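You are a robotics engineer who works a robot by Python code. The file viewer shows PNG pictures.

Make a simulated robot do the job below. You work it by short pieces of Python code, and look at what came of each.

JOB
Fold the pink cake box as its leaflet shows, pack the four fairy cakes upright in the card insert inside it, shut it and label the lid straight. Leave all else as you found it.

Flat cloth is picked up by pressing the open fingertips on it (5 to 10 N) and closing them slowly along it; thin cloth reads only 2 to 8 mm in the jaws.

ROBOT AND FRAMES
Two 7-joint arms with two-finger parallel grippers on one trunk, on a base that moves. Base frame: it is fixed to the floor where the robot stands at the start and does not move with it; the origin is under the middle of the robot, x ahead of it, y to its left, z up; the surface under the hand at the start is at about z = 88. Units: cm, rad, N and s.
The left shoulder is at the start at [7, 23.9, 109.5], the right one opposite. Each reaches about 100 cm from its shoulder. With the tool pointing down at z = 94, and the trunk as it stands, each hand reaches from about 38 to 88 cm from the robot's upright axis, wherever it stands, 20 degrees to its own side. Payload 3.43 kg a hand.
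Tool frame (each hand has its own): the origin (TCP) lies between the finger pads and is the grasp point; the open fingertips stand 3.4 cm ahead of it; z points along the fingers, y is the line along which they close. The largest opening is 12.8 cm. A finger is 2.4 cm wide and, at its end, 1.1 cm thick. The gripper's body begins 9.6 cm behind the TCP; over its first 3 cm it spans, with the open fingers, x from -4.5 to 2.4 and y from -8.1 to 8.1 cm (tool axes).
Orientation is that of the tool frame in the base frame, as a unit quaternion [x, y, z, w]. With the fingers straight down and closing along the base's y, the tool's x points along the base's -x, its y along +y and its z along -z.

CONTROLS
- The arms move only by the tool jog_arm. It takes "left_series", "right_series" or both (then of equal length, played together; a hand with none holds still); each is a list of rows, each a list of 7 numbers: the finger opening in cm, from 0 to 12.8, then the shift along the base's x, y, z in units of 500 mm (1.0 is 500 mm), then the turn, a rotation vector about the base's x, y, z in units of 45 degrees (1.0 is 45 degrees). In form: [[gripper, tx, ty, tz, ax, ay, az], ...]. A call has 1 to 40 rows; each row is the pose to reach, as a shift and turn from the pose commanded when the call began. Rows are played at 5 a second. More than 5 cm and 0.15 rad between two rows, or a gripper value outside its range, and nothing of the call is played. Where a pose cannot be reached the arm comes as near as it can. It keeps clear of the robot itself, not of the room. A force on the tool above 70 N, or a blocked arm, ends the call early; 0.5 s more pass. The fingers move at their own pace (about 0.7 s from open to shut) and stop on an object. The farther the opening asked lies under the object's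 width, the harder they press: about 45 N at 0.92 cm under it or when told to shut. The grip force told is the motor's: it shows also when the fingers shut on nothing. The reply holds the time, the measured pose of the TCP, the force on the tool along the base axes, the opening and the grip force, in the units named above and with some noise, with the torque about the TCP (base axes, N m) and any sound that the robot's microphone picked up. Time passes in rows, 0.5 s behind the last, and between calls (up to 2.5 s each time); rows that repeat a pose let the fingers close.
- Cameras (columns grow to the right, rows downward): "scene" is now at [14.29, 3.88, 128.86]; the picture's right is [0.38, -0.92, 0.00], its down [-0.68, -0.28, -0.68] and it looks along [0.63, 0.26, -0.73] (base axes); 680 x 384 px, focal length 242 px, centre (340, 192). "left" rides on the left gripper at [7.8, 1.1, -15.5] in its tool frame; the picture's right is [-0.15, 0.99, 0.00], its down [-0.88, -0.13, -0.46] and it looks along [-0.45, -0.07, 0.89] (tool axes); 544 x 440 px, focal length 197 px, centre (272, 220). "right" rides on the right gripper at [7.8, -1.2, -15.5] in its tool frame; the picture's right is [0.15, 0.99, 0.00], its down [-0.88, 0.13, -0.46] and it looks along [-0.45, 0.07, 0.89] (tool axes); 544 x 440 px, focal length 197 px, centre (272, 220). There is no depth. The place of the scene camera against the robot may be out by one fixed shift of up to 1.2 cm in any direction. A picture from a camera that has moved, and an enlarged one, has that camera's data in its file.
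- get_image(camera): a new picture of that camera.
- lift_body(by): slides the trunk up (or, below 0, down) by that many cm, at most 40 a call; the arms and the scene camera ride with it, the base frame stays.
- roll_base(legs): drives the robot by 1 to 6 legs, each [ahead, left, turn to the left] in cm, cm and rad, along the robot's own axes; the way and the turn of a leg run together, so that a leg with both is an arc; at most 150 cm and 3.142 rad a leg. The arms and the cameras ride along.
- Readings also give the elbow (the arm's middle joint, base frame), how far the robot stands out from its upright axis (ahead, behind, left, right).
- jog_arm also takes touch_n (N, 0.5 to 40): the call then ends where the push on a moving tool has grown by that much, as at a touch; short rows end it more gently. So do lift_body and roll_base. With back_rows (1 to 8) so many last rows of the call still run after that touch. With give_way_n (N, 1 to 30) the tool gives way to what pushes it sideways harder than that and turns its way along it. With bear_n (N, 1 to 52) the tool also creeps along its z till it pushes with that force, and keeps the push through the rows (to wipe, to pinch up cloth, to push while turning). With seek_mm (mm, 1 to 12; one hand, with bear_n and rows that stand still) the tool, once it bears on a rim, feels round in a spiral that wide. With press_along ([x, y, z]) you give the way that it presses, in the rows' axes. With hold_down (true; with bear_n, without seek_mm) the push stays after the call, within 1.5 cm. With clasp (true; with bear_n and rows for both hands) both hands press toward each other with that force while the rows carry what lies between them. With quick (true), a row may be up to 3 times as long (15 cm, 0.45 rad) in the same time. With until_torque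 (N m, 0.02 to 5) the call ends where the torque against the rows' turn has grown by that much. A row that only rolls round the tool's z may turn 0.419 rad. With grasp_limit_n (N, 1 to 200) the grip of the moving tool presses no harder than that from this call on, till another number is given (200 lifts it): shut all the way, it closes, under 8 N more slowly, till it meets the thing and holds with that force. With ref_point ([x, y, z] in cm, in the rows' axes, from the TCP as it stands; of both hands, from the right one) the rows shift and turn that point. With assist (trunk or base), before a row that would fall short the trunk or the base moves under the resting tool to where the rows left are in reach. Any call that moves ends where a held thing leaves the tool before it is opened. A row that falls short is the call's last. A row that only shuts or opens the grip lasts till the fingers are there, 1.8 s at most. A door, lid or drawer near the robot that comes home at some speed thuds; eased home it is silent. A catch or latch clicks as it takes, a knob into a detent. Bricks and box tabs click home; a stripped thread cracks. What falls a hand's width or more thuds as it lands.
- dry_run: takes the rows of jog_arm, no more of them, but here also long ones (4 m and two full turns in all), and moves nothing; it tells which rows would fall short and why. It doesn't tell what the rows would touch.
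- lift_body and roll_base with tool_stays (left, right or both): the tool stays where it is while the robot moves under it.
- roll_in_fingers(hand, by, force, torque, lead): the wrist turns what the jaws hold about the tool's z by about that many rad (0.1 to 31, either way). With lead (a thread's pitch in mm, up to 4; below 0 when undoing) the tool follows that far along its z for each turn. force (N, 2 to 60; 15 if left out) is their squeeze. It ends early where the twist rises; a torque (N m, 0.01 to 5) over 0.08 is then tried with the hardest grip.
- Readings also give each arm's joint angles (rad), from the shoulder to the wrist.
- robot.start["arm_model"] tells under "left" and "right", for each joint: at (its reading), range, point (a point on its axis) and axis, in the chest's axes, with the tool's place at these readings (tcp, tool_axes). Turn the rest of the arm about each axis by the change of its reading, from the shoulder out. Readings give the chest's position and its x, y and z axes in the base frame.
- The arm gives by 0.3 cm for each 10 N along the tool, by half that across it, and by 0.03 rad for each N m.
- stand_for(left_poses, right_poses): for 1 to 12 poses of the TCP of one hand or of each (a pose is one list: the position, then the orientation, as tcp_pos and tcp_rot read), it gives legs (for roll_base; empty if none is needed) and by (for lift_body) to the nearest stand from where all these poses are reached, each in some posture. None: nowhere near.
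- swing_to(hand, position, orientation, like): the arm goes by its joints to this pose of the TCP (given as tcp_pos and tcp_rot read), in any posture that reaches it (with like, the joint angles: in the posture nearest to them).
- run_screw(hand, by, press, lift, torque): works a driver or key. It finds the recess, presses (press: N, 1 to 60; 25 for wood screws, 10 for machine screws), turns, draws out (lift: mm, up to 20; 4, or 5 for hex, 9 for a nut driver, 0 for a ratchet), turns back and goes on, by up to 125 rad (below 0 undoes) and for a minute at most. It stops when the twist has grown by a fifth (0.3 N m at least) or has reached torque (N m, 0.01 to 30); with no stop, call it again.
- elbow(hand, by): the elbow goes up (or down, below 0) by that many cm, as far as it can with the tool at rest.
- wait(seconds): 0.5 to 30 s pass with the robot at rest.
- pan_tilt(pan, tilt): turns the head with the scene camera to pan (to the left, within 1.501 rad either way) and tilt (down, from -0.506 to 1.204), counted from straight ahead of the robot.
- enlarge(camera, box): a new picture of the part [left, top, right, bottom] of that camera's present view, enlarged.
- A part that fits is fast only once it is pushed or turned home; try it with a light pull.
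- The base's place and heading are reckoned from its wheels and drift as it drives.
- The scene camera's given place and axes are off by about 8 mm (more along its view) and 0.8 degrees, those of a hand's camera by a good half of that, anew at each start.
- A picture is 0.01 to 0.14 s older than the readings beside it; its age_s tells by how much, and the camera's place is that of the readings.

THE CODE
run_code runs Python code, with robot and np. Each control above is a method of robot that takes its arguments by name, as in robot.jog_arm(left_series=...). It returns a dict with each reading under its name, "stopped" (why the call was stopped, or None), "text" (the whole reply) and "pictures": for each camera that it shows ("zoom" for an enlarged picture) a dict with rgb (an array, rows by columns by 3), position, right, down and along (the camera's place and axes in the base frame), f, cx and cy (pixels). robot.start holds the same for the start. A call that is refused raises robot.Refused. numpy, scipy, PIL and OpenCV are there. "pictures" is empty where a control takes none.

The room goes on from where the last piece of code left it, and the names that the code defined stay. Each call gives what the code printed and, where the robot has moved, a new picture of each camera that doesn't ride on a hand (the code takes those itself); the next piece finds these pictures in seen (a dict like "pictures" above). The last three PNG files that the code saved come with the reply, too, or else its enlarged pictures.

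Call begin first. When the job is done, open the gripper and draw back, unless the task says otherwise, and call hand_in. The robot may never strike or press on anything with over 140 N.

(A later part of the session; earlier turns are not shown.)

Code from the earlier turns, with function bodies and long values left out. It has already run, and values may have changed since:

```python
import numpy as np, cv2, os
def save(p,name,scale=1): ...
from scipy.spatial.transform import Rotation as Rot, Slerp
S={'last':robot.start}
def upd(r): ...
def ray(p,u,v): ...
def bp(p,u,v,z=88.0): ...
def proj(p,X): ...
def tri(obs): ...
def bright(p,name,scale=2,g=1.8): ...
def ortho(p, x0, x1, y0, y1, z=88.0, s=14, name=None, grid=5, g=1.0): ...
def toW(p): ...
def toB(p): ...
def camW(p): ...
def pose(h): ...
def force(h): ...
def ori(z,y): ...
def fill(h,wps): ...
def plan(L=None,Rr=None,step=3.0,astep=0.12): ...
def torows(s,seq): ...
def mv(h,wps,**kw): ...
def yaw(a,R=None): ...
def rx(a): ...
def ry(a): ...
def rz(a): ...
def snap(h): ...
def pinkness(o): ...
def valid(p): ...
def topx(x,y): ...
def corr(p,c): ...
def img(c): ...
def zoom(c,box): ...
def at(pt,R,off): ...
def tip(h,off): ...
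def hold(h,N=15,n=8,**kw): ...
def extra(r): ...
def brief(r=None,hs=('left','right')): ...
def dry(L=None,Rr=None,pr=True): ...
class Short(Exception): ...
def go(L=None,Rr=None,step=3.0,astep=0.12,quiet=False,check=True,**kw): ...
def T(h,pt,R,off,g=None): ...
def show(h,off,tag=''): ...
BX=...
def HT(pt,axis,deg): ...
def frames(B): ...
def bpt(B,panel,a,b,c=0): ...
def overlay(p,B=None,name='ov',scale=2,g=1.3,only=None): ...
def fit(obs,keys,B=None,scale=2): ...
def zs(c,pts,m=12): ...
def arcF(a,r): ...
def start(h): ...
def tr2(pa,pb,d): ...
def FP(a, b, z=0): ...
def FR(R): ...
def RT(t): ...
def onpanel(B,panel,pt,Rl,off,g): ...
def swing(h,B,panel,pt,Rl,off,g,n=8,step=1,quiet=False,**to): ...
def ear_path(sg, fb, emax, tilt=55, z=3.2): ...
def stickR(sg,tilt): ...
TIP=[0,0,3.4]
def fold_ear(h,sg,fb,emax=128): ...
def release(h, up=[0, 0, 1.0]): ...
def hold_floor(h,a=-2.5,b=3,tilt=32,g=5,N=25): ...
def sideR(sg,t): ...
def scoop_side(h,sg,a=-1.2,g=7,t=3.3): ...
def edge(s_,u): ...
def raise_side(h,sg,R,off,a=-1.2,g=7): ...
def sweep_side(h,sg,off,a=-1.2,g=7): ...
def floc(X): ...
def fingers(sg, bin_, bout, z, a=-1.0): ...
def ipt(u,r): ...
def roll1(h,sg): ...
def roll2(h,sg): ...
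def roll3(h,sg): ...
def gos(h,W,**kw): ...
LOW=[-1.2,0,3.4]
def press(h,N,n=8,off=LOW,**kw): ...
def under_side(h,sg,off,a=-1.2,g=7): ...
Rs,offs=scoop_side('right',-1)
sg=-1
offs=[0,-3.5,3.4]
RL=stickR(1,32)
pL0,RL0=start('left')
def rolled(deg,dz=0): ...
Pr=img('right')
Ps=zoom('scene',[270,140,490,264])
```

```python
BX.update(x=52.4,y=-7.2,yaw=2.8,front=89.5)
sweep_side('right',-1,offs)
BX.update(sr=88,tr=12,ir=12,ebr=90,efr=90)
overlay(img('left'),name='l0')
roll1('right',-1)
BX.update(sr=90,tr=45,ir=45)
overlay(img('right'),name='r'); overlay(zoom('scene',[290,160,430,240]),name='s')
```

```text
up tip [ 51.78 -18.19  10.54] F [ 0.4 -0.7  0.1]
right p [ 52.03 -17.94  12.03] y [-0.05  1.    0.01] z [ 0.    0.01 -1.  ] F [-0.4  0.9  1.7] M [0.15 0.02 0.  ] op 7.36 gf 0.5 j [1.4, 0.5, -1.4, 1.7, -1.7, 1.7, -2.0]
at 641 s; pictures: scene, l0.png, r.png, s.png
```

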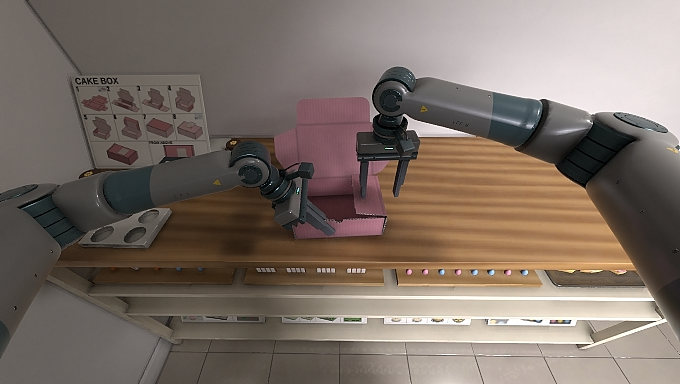

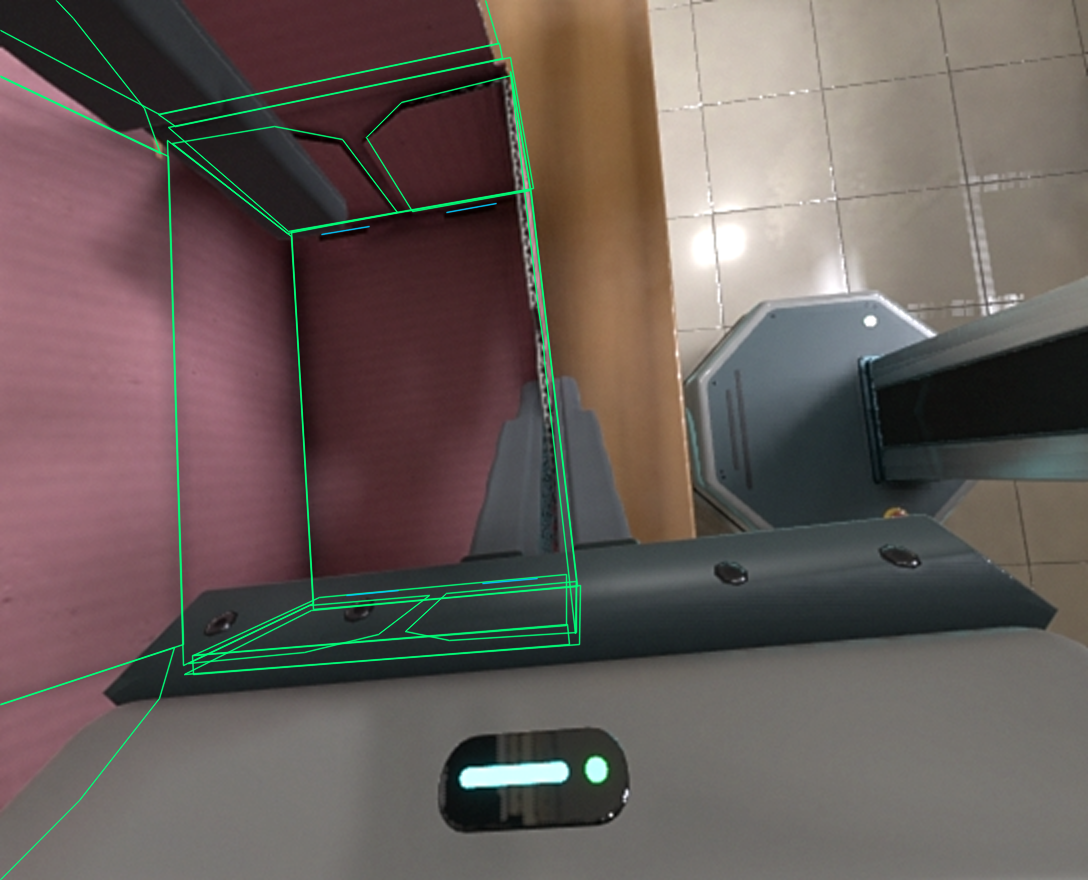

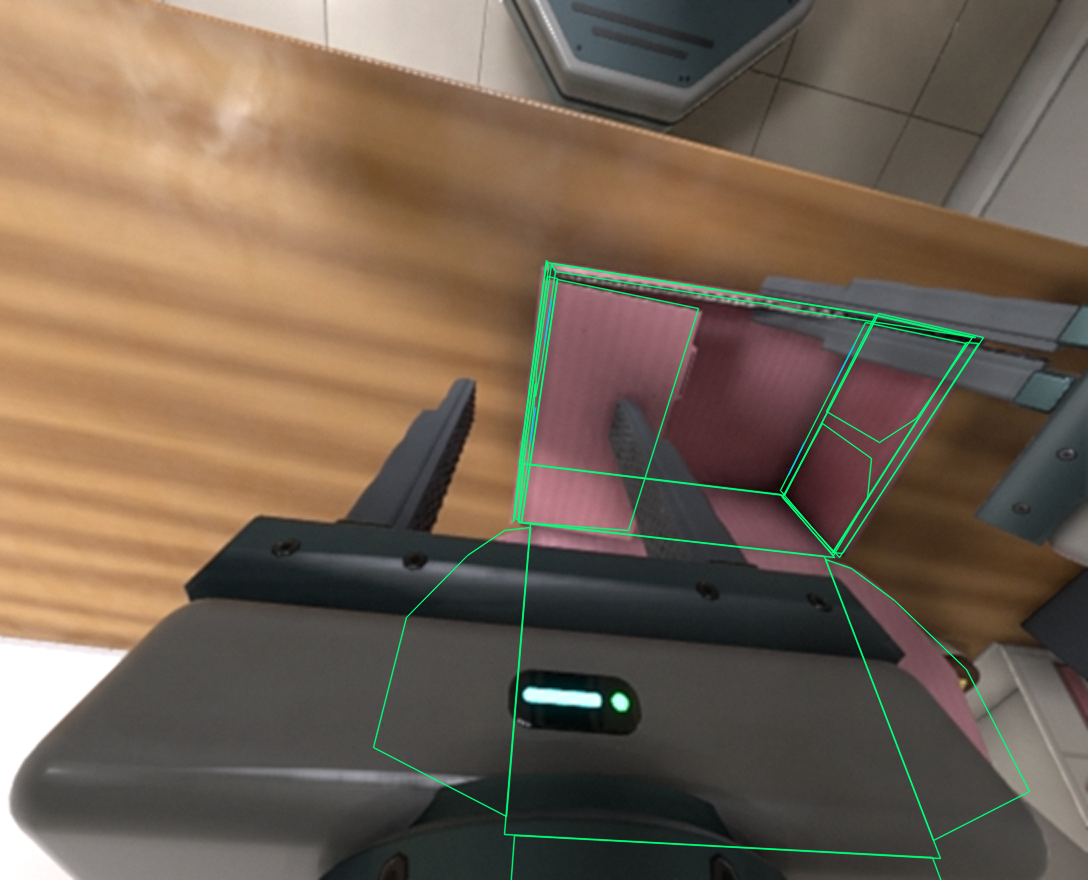

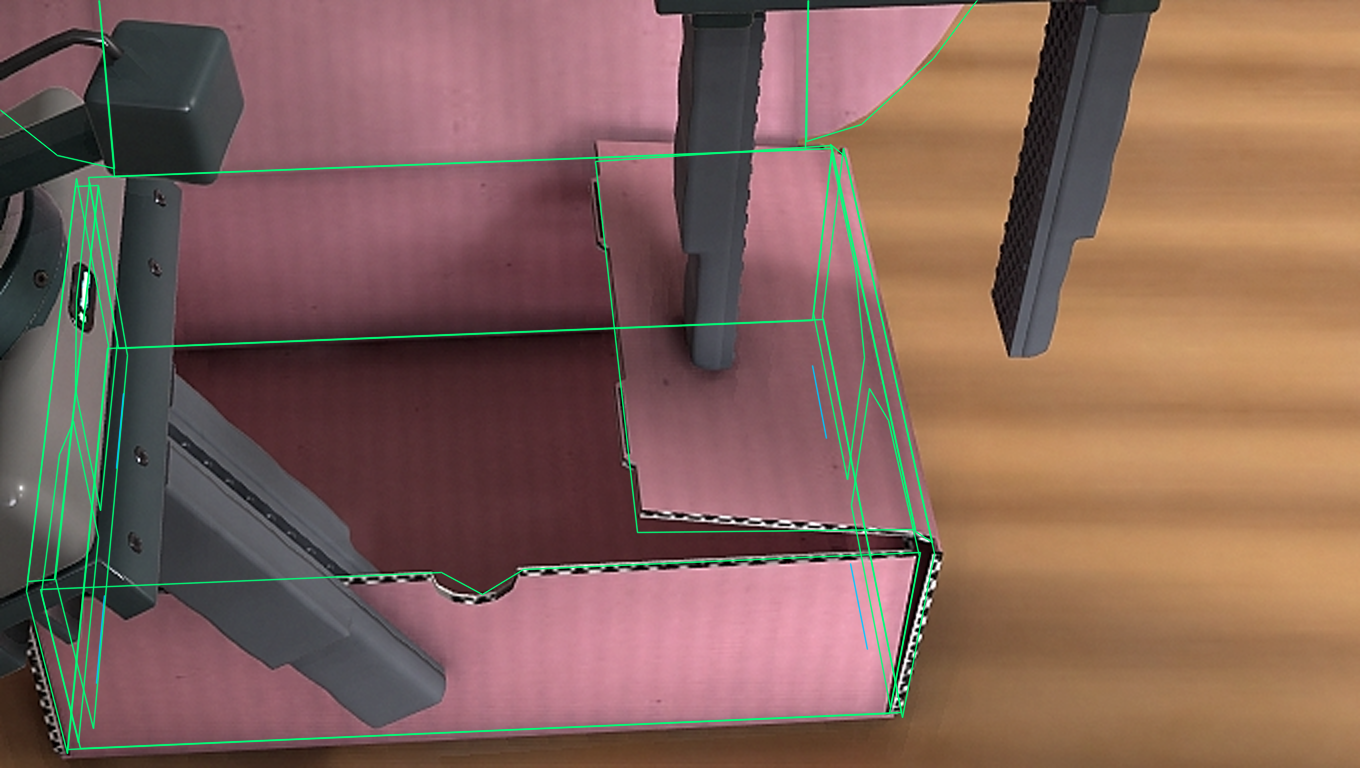

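```python
roll2('right',-1)
gos('right',[fingers(-1,b,bo,z) for b,bo,z in [(7.6,12.0,3.4),(8.3,11.95,2.6),(9.0,11.9,2.0),(9.6,11.9,1.6)]],step=0.25,grasp_limit_n=12)
gos('right',[fingers(-1,10.2,11.87,1.4)]*2,step=0.15)
gos('right',[fingers(-1,10.79,11.85,1.2)]*3,step=0.1)
save(zs('left',[FP(-7,-11,0),FP(7,-11,0),FP(0,-11,3)],8),'l0',2)
bright(zoom('scene',[335,185,405,245]),'s0',2,1.3)
```

```text
right p [ 51.98 -16.5    8.08] y [-0.05  1.    0.  ] z [ 0.  0. -1.] F [ 0.1 -0.2  2.3] M [0.1  0.04 0.  ] op 4.96 gf 0.4 j [1.4, 0.4, -1.4, 1.7, -1.7, 1.6, -1.9]
right p [ 51.8  -17.46   5.61] y [-0.05  1.    0.02] z [ 0.    0.02 -1.  ] F [-3.1  9.1 12.8] M [ 0.51  0.14 -0.03] op 2.55 gf 11.2 j [1.4, 0.5, -1.5, 1.7, -1.8, 1.6, -2.0]
right p [ 51.78 -17.59   5.58] y [-0.05  1.    0.02] z [ 0.    0.02 -1.  ] F [-3.7 14.9 15.7] M [0.68 0.09 0.  ] op 2.54 gf 9.8 j [1.4, 0.5, -1.5, 1.7, -1.8, 1.6, -2.0]
right p [ 51.8  -17.78   5.59] y [-0.05  1.    0.03] z [-0.    0.03 -1.  ] F [-4.2 18.8 20. ] M [ 0.9   0.18 -0.02] op 2.54 gf 10.6 j [1.4, 0.5, -1.5, 1.7, -1.8, 1.6, -2.0]
at 649 s; pictures: scene, l0.png, s0.png
```

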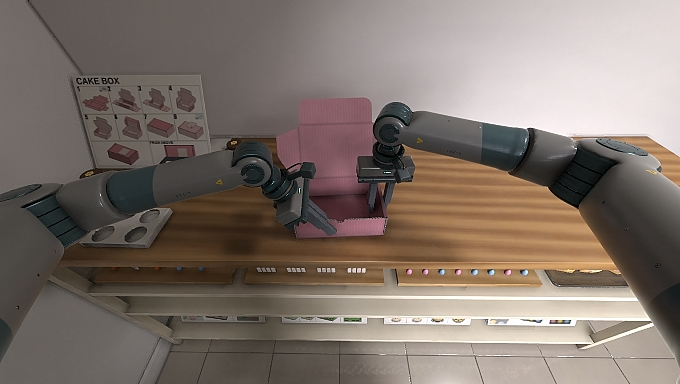

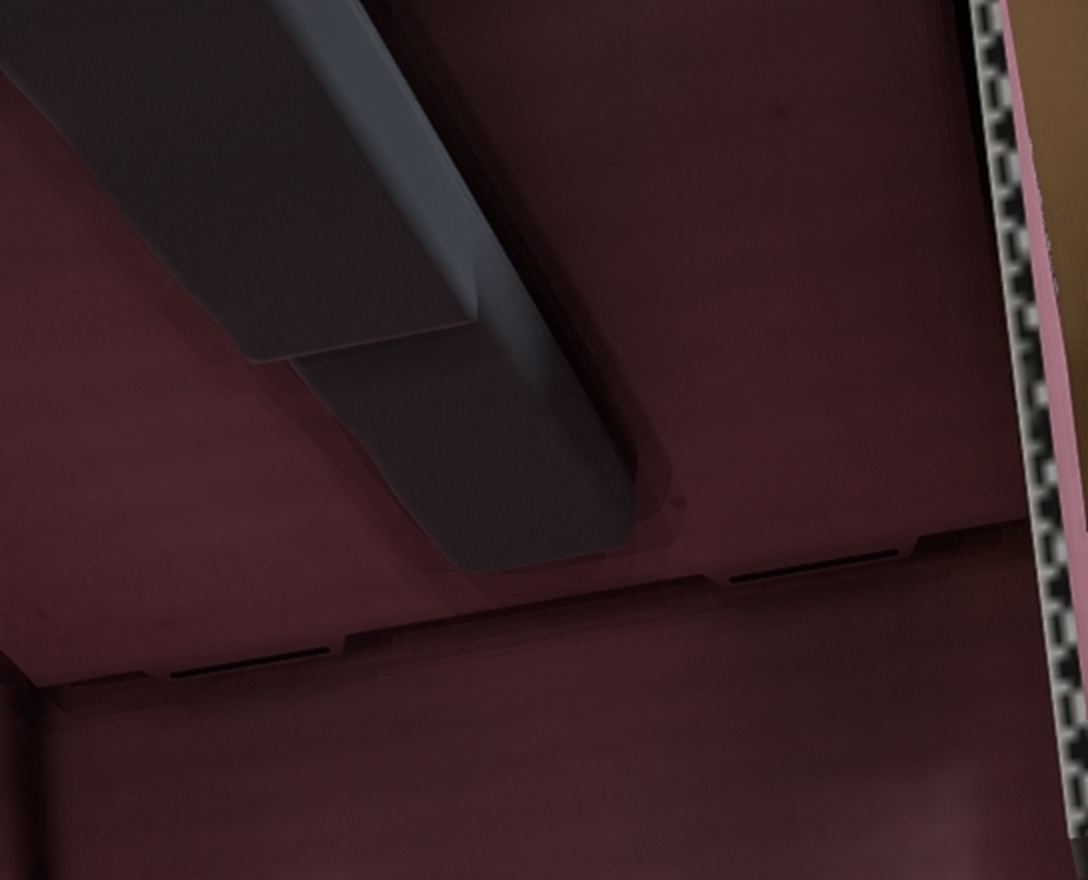

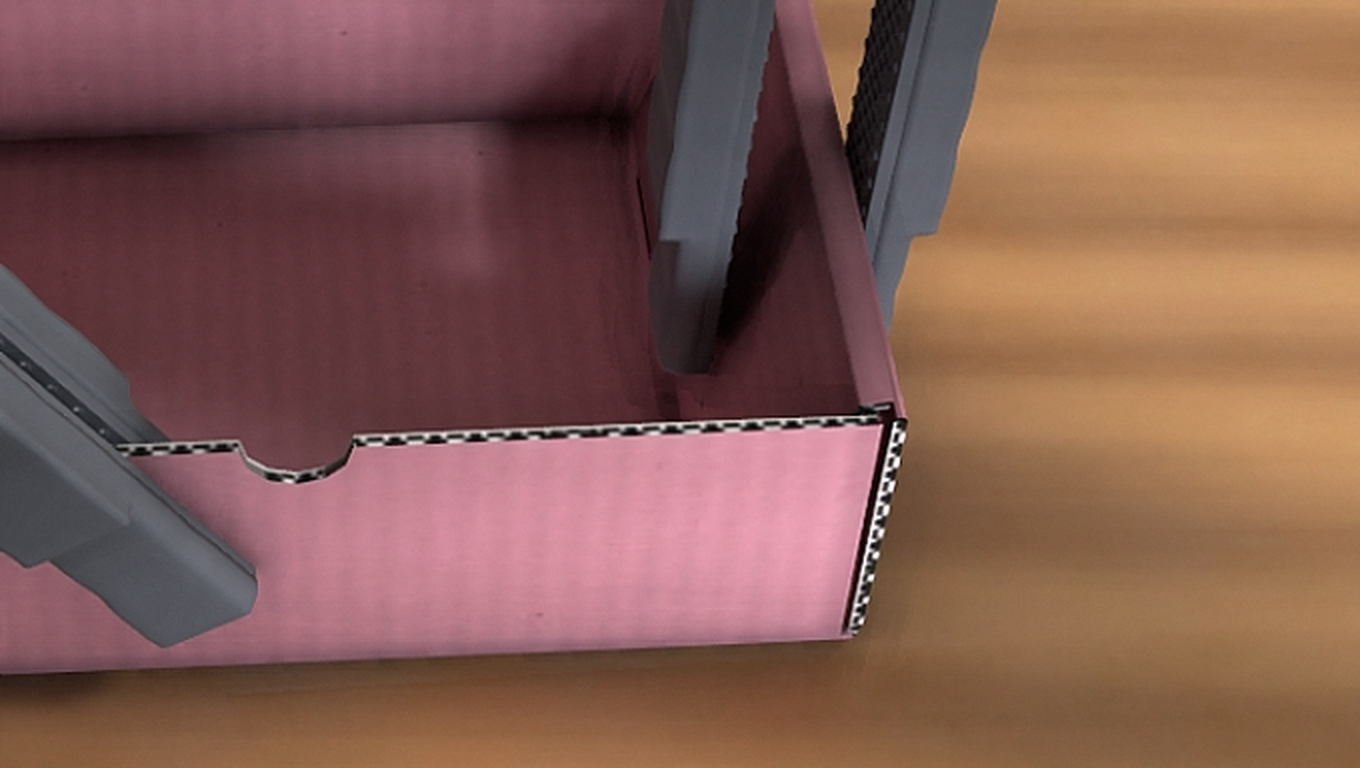

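```python
print(floc(pose('right')[0]))
gos('right',[fingers(-1,9.2,11.9,2.2),fingers(-1,9.2,11.9,2.3)],step=0.2)
gos('right',[fingers(-1,9.55,11.9,2.55),fingers(-1,9.9,11.9,2.7),fingers(-1,10.25,11.88,2.8)],step=0.08)
save(zs('left',[FP(-7,-11,0),FP(7,-11,0),FP(0,-11,3)],8),'l0',2)
bright(zoom('scene',[335,185,405,245]),'s0',2,1.3)
```

```text
[ -1.11871116 -10.54196722   5.59      ]
right p [ 51.76 -17.81   5.53] y [-0.05  1.   -0.  ] z [-0. -0. -1.] F [-0.3  4.   0.4] M [ 0.1   0.03 -0.04] op 2.93 gf 1.8 j [1.4, 0.4, -1.5, 1.7, -1.8, 1.6, -2.0]
right p [ 51.74 -18.25   5.97] y [-0.04  1.    0.  ] z [-0.  0. -1.] F [-1.6  8.9 -1.9] M [ 0.36  0.11 -0.1 ] op 2.13 gf 9.0 j [1.4, 0.5, -1.5, 1.7, -1.8, 1.6, -2.0]
at 655 s; pictures: scene, l0.png, s0.png
```

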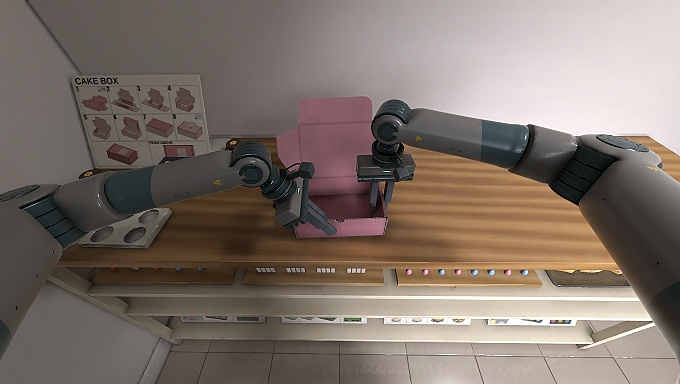

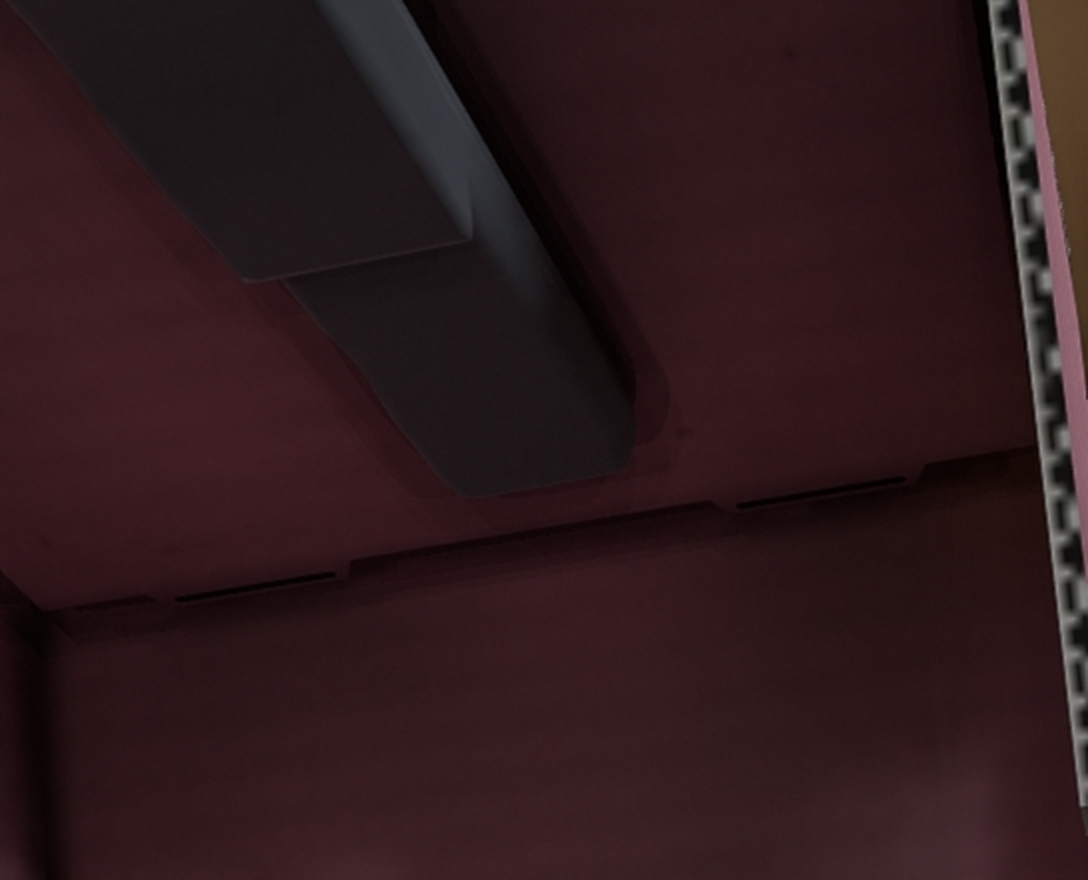

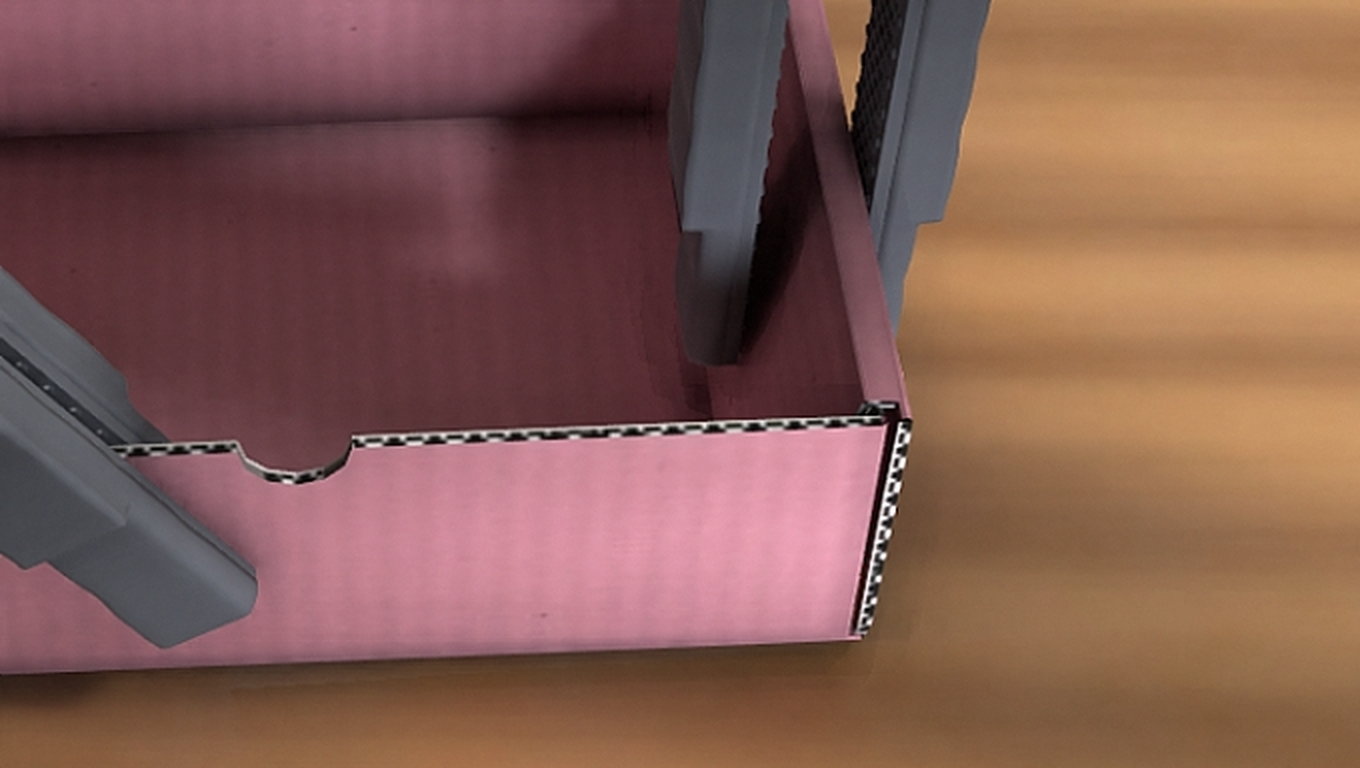

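```python
gos('right',[fingers(-1,10.3,11.88,2.85),fingers(-1,10.55,11.87,2.9),fingers(-1,10.82,11.85,2.95)]+[fingers(-1,10.82,11.85,2.95)]*3,step=0.06,grasp_limit_n=28)
save(zs('left',[FP(-7,-11,0),FP(7,-11,0),FP(0,-11,3)],8),'l0',2)
bright(zoom('scene',[335,185,405,245]),'s0',2,1.3)
```

```text
right p [ 51.72 -18.5    6.17] y [-0.04  1.    0.01] z [-0.    0.01 -1.  ] F [-0.3  7.8 -1.1] M [ 0.37  0.17 -0.11] op 1.31 gf 15.6 j [1.4, 0.5, -1.5, 1.7, -1.7, 1.6, -2.0]
at 657 s; pictures: scene, l0.png, s0.png
```

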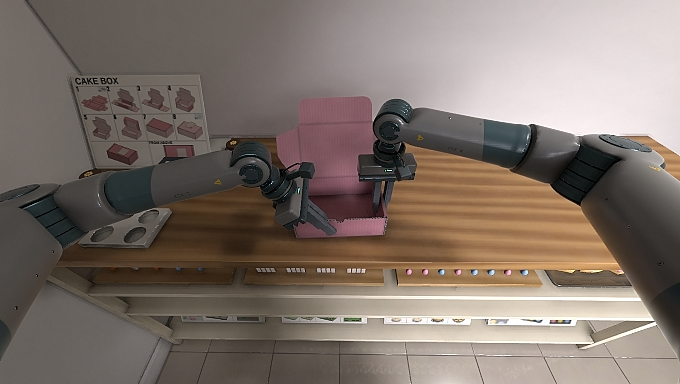

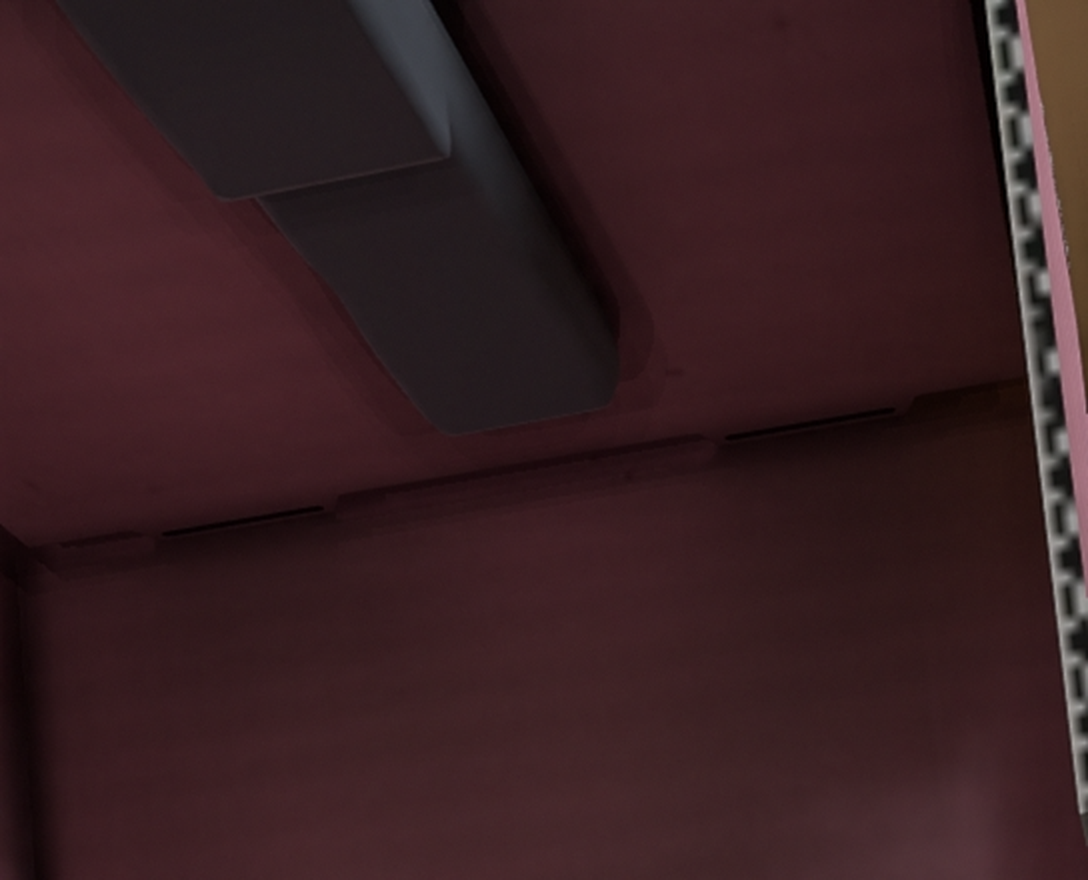

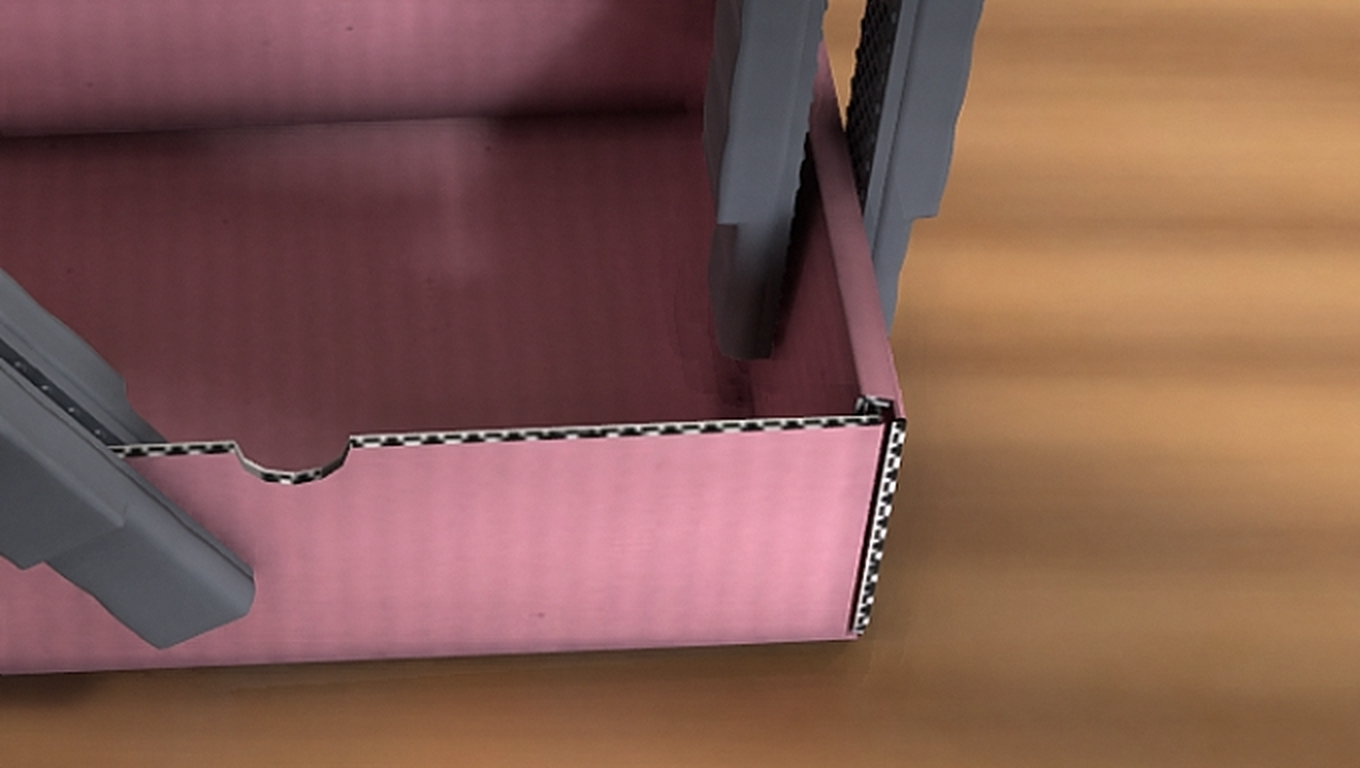

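```python
gos('right',[fingers(-1,9.3,12.0,2.9)]*2+[fingers(-1,9.3,12.0,0.75)],step=0.5)
gos('right',[fingers(-1,10.2,11.9,0.75),fingers(-1,10.55,11.9,0.8),fingers(-1,10.88,11.88,0.85)]+[fingers(-1,10.88,11.88,0.85)]*3,step=0.06)
save(zs('left',[FP(-7,-11,0),FP(7,-11,0),FP(0,-11,3)],8),'l0',2)
bright(zoom('scene',[335,185,405,245]),'s0',2,1.3)
```

```text
right p [ 51.83 -18.08   4.06] y [-0.05  1.   -0.01] z [ 0.   -0.01 -1.  ] F [-0.2 -0.7  0.2] M [ 0.01 -0.01  0.05] op 2.69 gf 0.0 j [1.3, 0.5, -1.5, 1.7, -1.8, 1.6, -2.0]
right p [ 51.83 -18.66   4.1 ] y [-0.04  1.   -0.  ] z [-0. -0. -1.] F [0.1 0.2 0.6] M [0.02 0.03 0.  ] op 1.34 gf 1.4 j [1.3, 0.5, -1.5, 1.7, -1.8, 1.6, -2.0]
STOPPED: stopped in row 15 (right hand): the held thing left the tool; the commanded pose is now the measured one
at 664 s; pictures: scene, l0.png, s0.png
```

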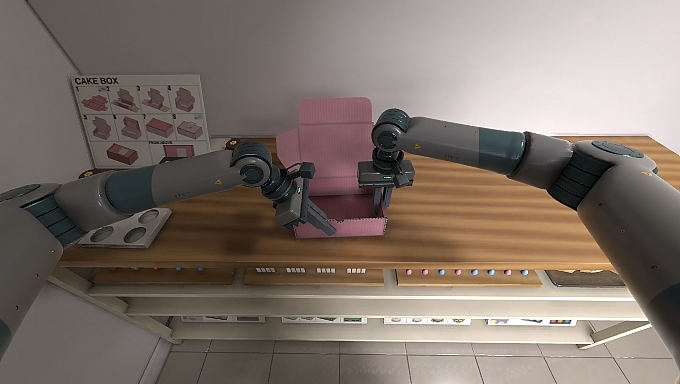

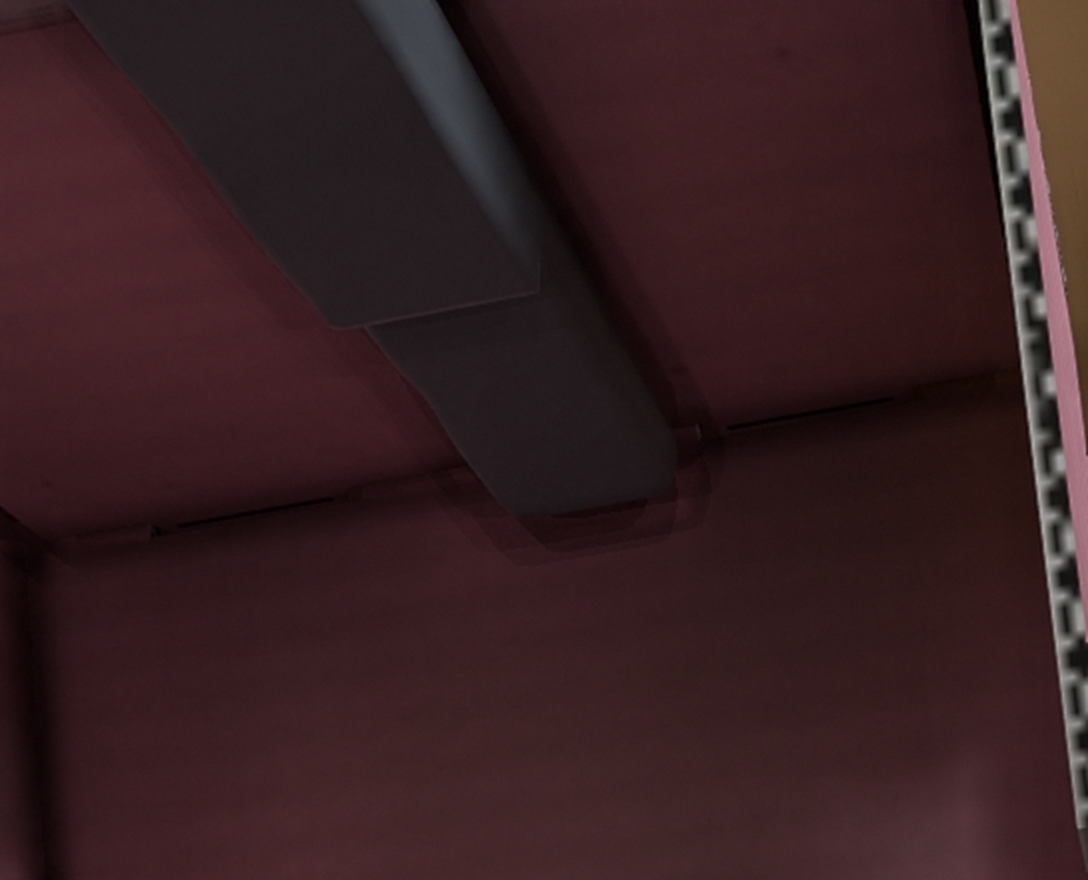

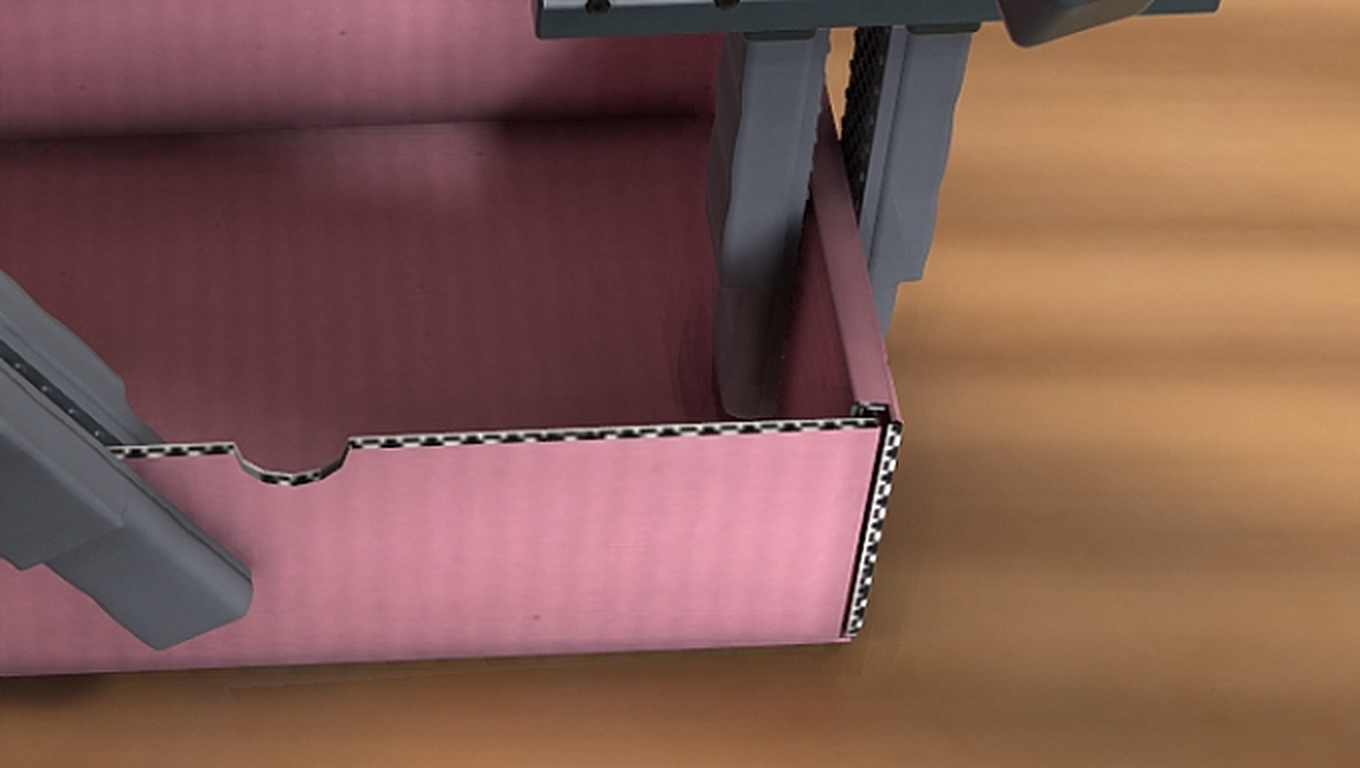

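```python
gos('right',[fingers(-1,10.8,11.86,0.9)]*3,step=0.1)
p,R=start('left'); go(L=[(p,R,3)]*2+[(p-R.apply([0,0,9]),R,3)],step=1.5,quiet=True,grasp_limit_n=200)
RpL=rz(38)*stickR(1,60)
go(L=[T('l',FP(-5,-3,12),RpL,TIP,0),T('l',FP(-5.0,-11.0,9.0),RpL,LOW,0)],step=1.5)
go(L=[T('l',FP(-5.0,-11.0,7.0),RpL,LOW,0)],step=0.2,touch_n=2,quiet=True); print(floc(tip('left',LOW)))
for N in (4,8,12,16,20,25): press('left',N)
press('left',25,hold_down=True)
r=upd(robot.wait(seconds=30)); extra(r)
for N in (12,4,1): press('left',N)
bright(zoom('scene',[335,185,405,245]),'s0',2,1.3)
```

```text
right p [ 52.02 -18.52   4.25] y [-0.04  1.   -0.  ] z [-0. -0. -1.] F [ 0.1 -0.2 -0.3] M [-0.01  0.    0.  ] op 0.99 gf 0.1 j [1.3, 0.5, -1.5, 1.7, -1.8, 1.6, -2.0]
left p [ 46.46 -16.74  11.92] y [-0.75 -0.66 -0.01] z [ 0.58 -0.65 -0.5 ] F [0.1 0.8 0.7] M [-0.03  0.02  0.01] op 0.0 gf 30.7 j [0.9, 0.4, -1.2, 2.2, -2.8, 1.2, 0.8]
[ -4.79426078 -11.12193385   7.620901  ]
4 [ -4.93 -11.13   7.68] F [ 0.5 -0.1  3.2] None
8 [ -4.91 -11.32   7.46] F [ 0.1 -1.   8.4] None
12 [ -4.92 -11.38   7.45] F [ 0.7 -1.5 11.4] None
16 [ -4.92 -11.28   7.62] F [ 0.8 -2.8 14.9] None
20 [ -4.94 -11.33   7.61] F [ 0.8 -3.9 20.2] None
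25 [ -4.87 -11.38   7.64] F [-0.2 -3.7 25.2] None
25 [ -4.87 -11.39   7.64] F [-1.1 -1.8 25.1] None
12 [ -5.   -11.31   7.69] F [ 1.7 -1.6 12.6] None
4 [ -4.96 -11.2    7.55] F [-0.7 -0.2  4. ] None
1 [ -4.98 -11.04   7.67] F [0.7 0.2 1. ] None
at 721 s; pictures: scene, s0.png
```

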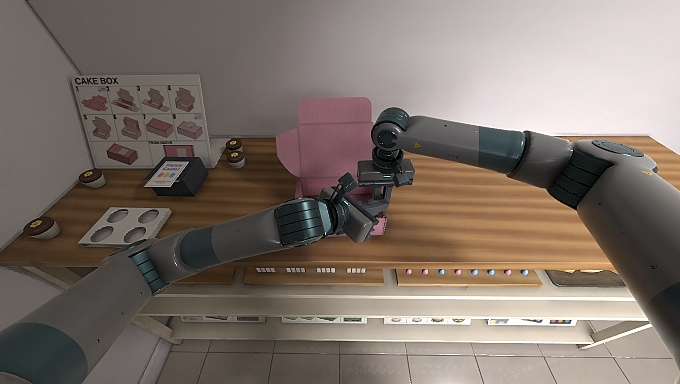

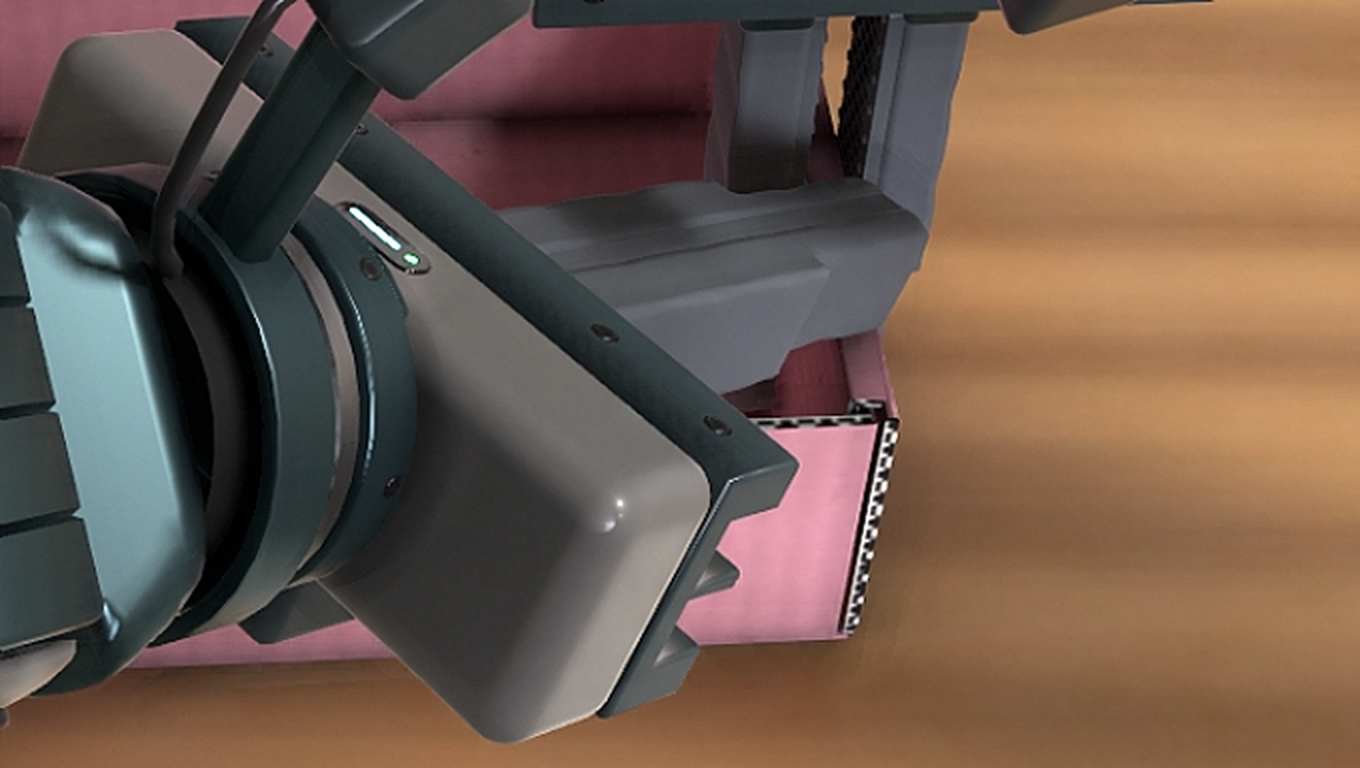

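```python
release('left',[0,0,1.5])
go(L=[T('l',FP(-5,-3,12),RpL,TIP,0),T('l',FP(-3,5,12),stickR(1,40),TIP,0),T('l',FP(-2.5,5,6),stickR(1,32),TIP,0)],step=2,quiet=True)
bright(zs('left',[FP(-7,-11,0),FP(7,-11,0),FP(0,-11,3)],8),'l0',2,2.2)
gos('right',[fingers(-1,10.0,12.7,0.9)]*3+[fingers(-1,10.0,12.7,11)],step=1.5)
upd(robot.wait(seconds=3)); extra(S['last'])
bright(zs('left',[FP(-7,-11,0),FP(7,-11,0),FP(0,-11,3)],8),'l1',2,2.2)
bright(zoom('scene',[335,185,405,245]),'s0',2,1.3)
```

```text
right p [ 51.83 -18.71  14.27] y [-0.04  1.   -0.  ] z [-0. -0. -1.] F [-0.3 -0.3 -0.2] M [-0.01 -0.01 -0.02] op 2.72 gf 0.0 j [1.5, 0.5, -1.4, 1.7, -1.6, 1.7, -1.9]
at 731 s; pictures: scene, l0.png, l1.png, s0.png
```

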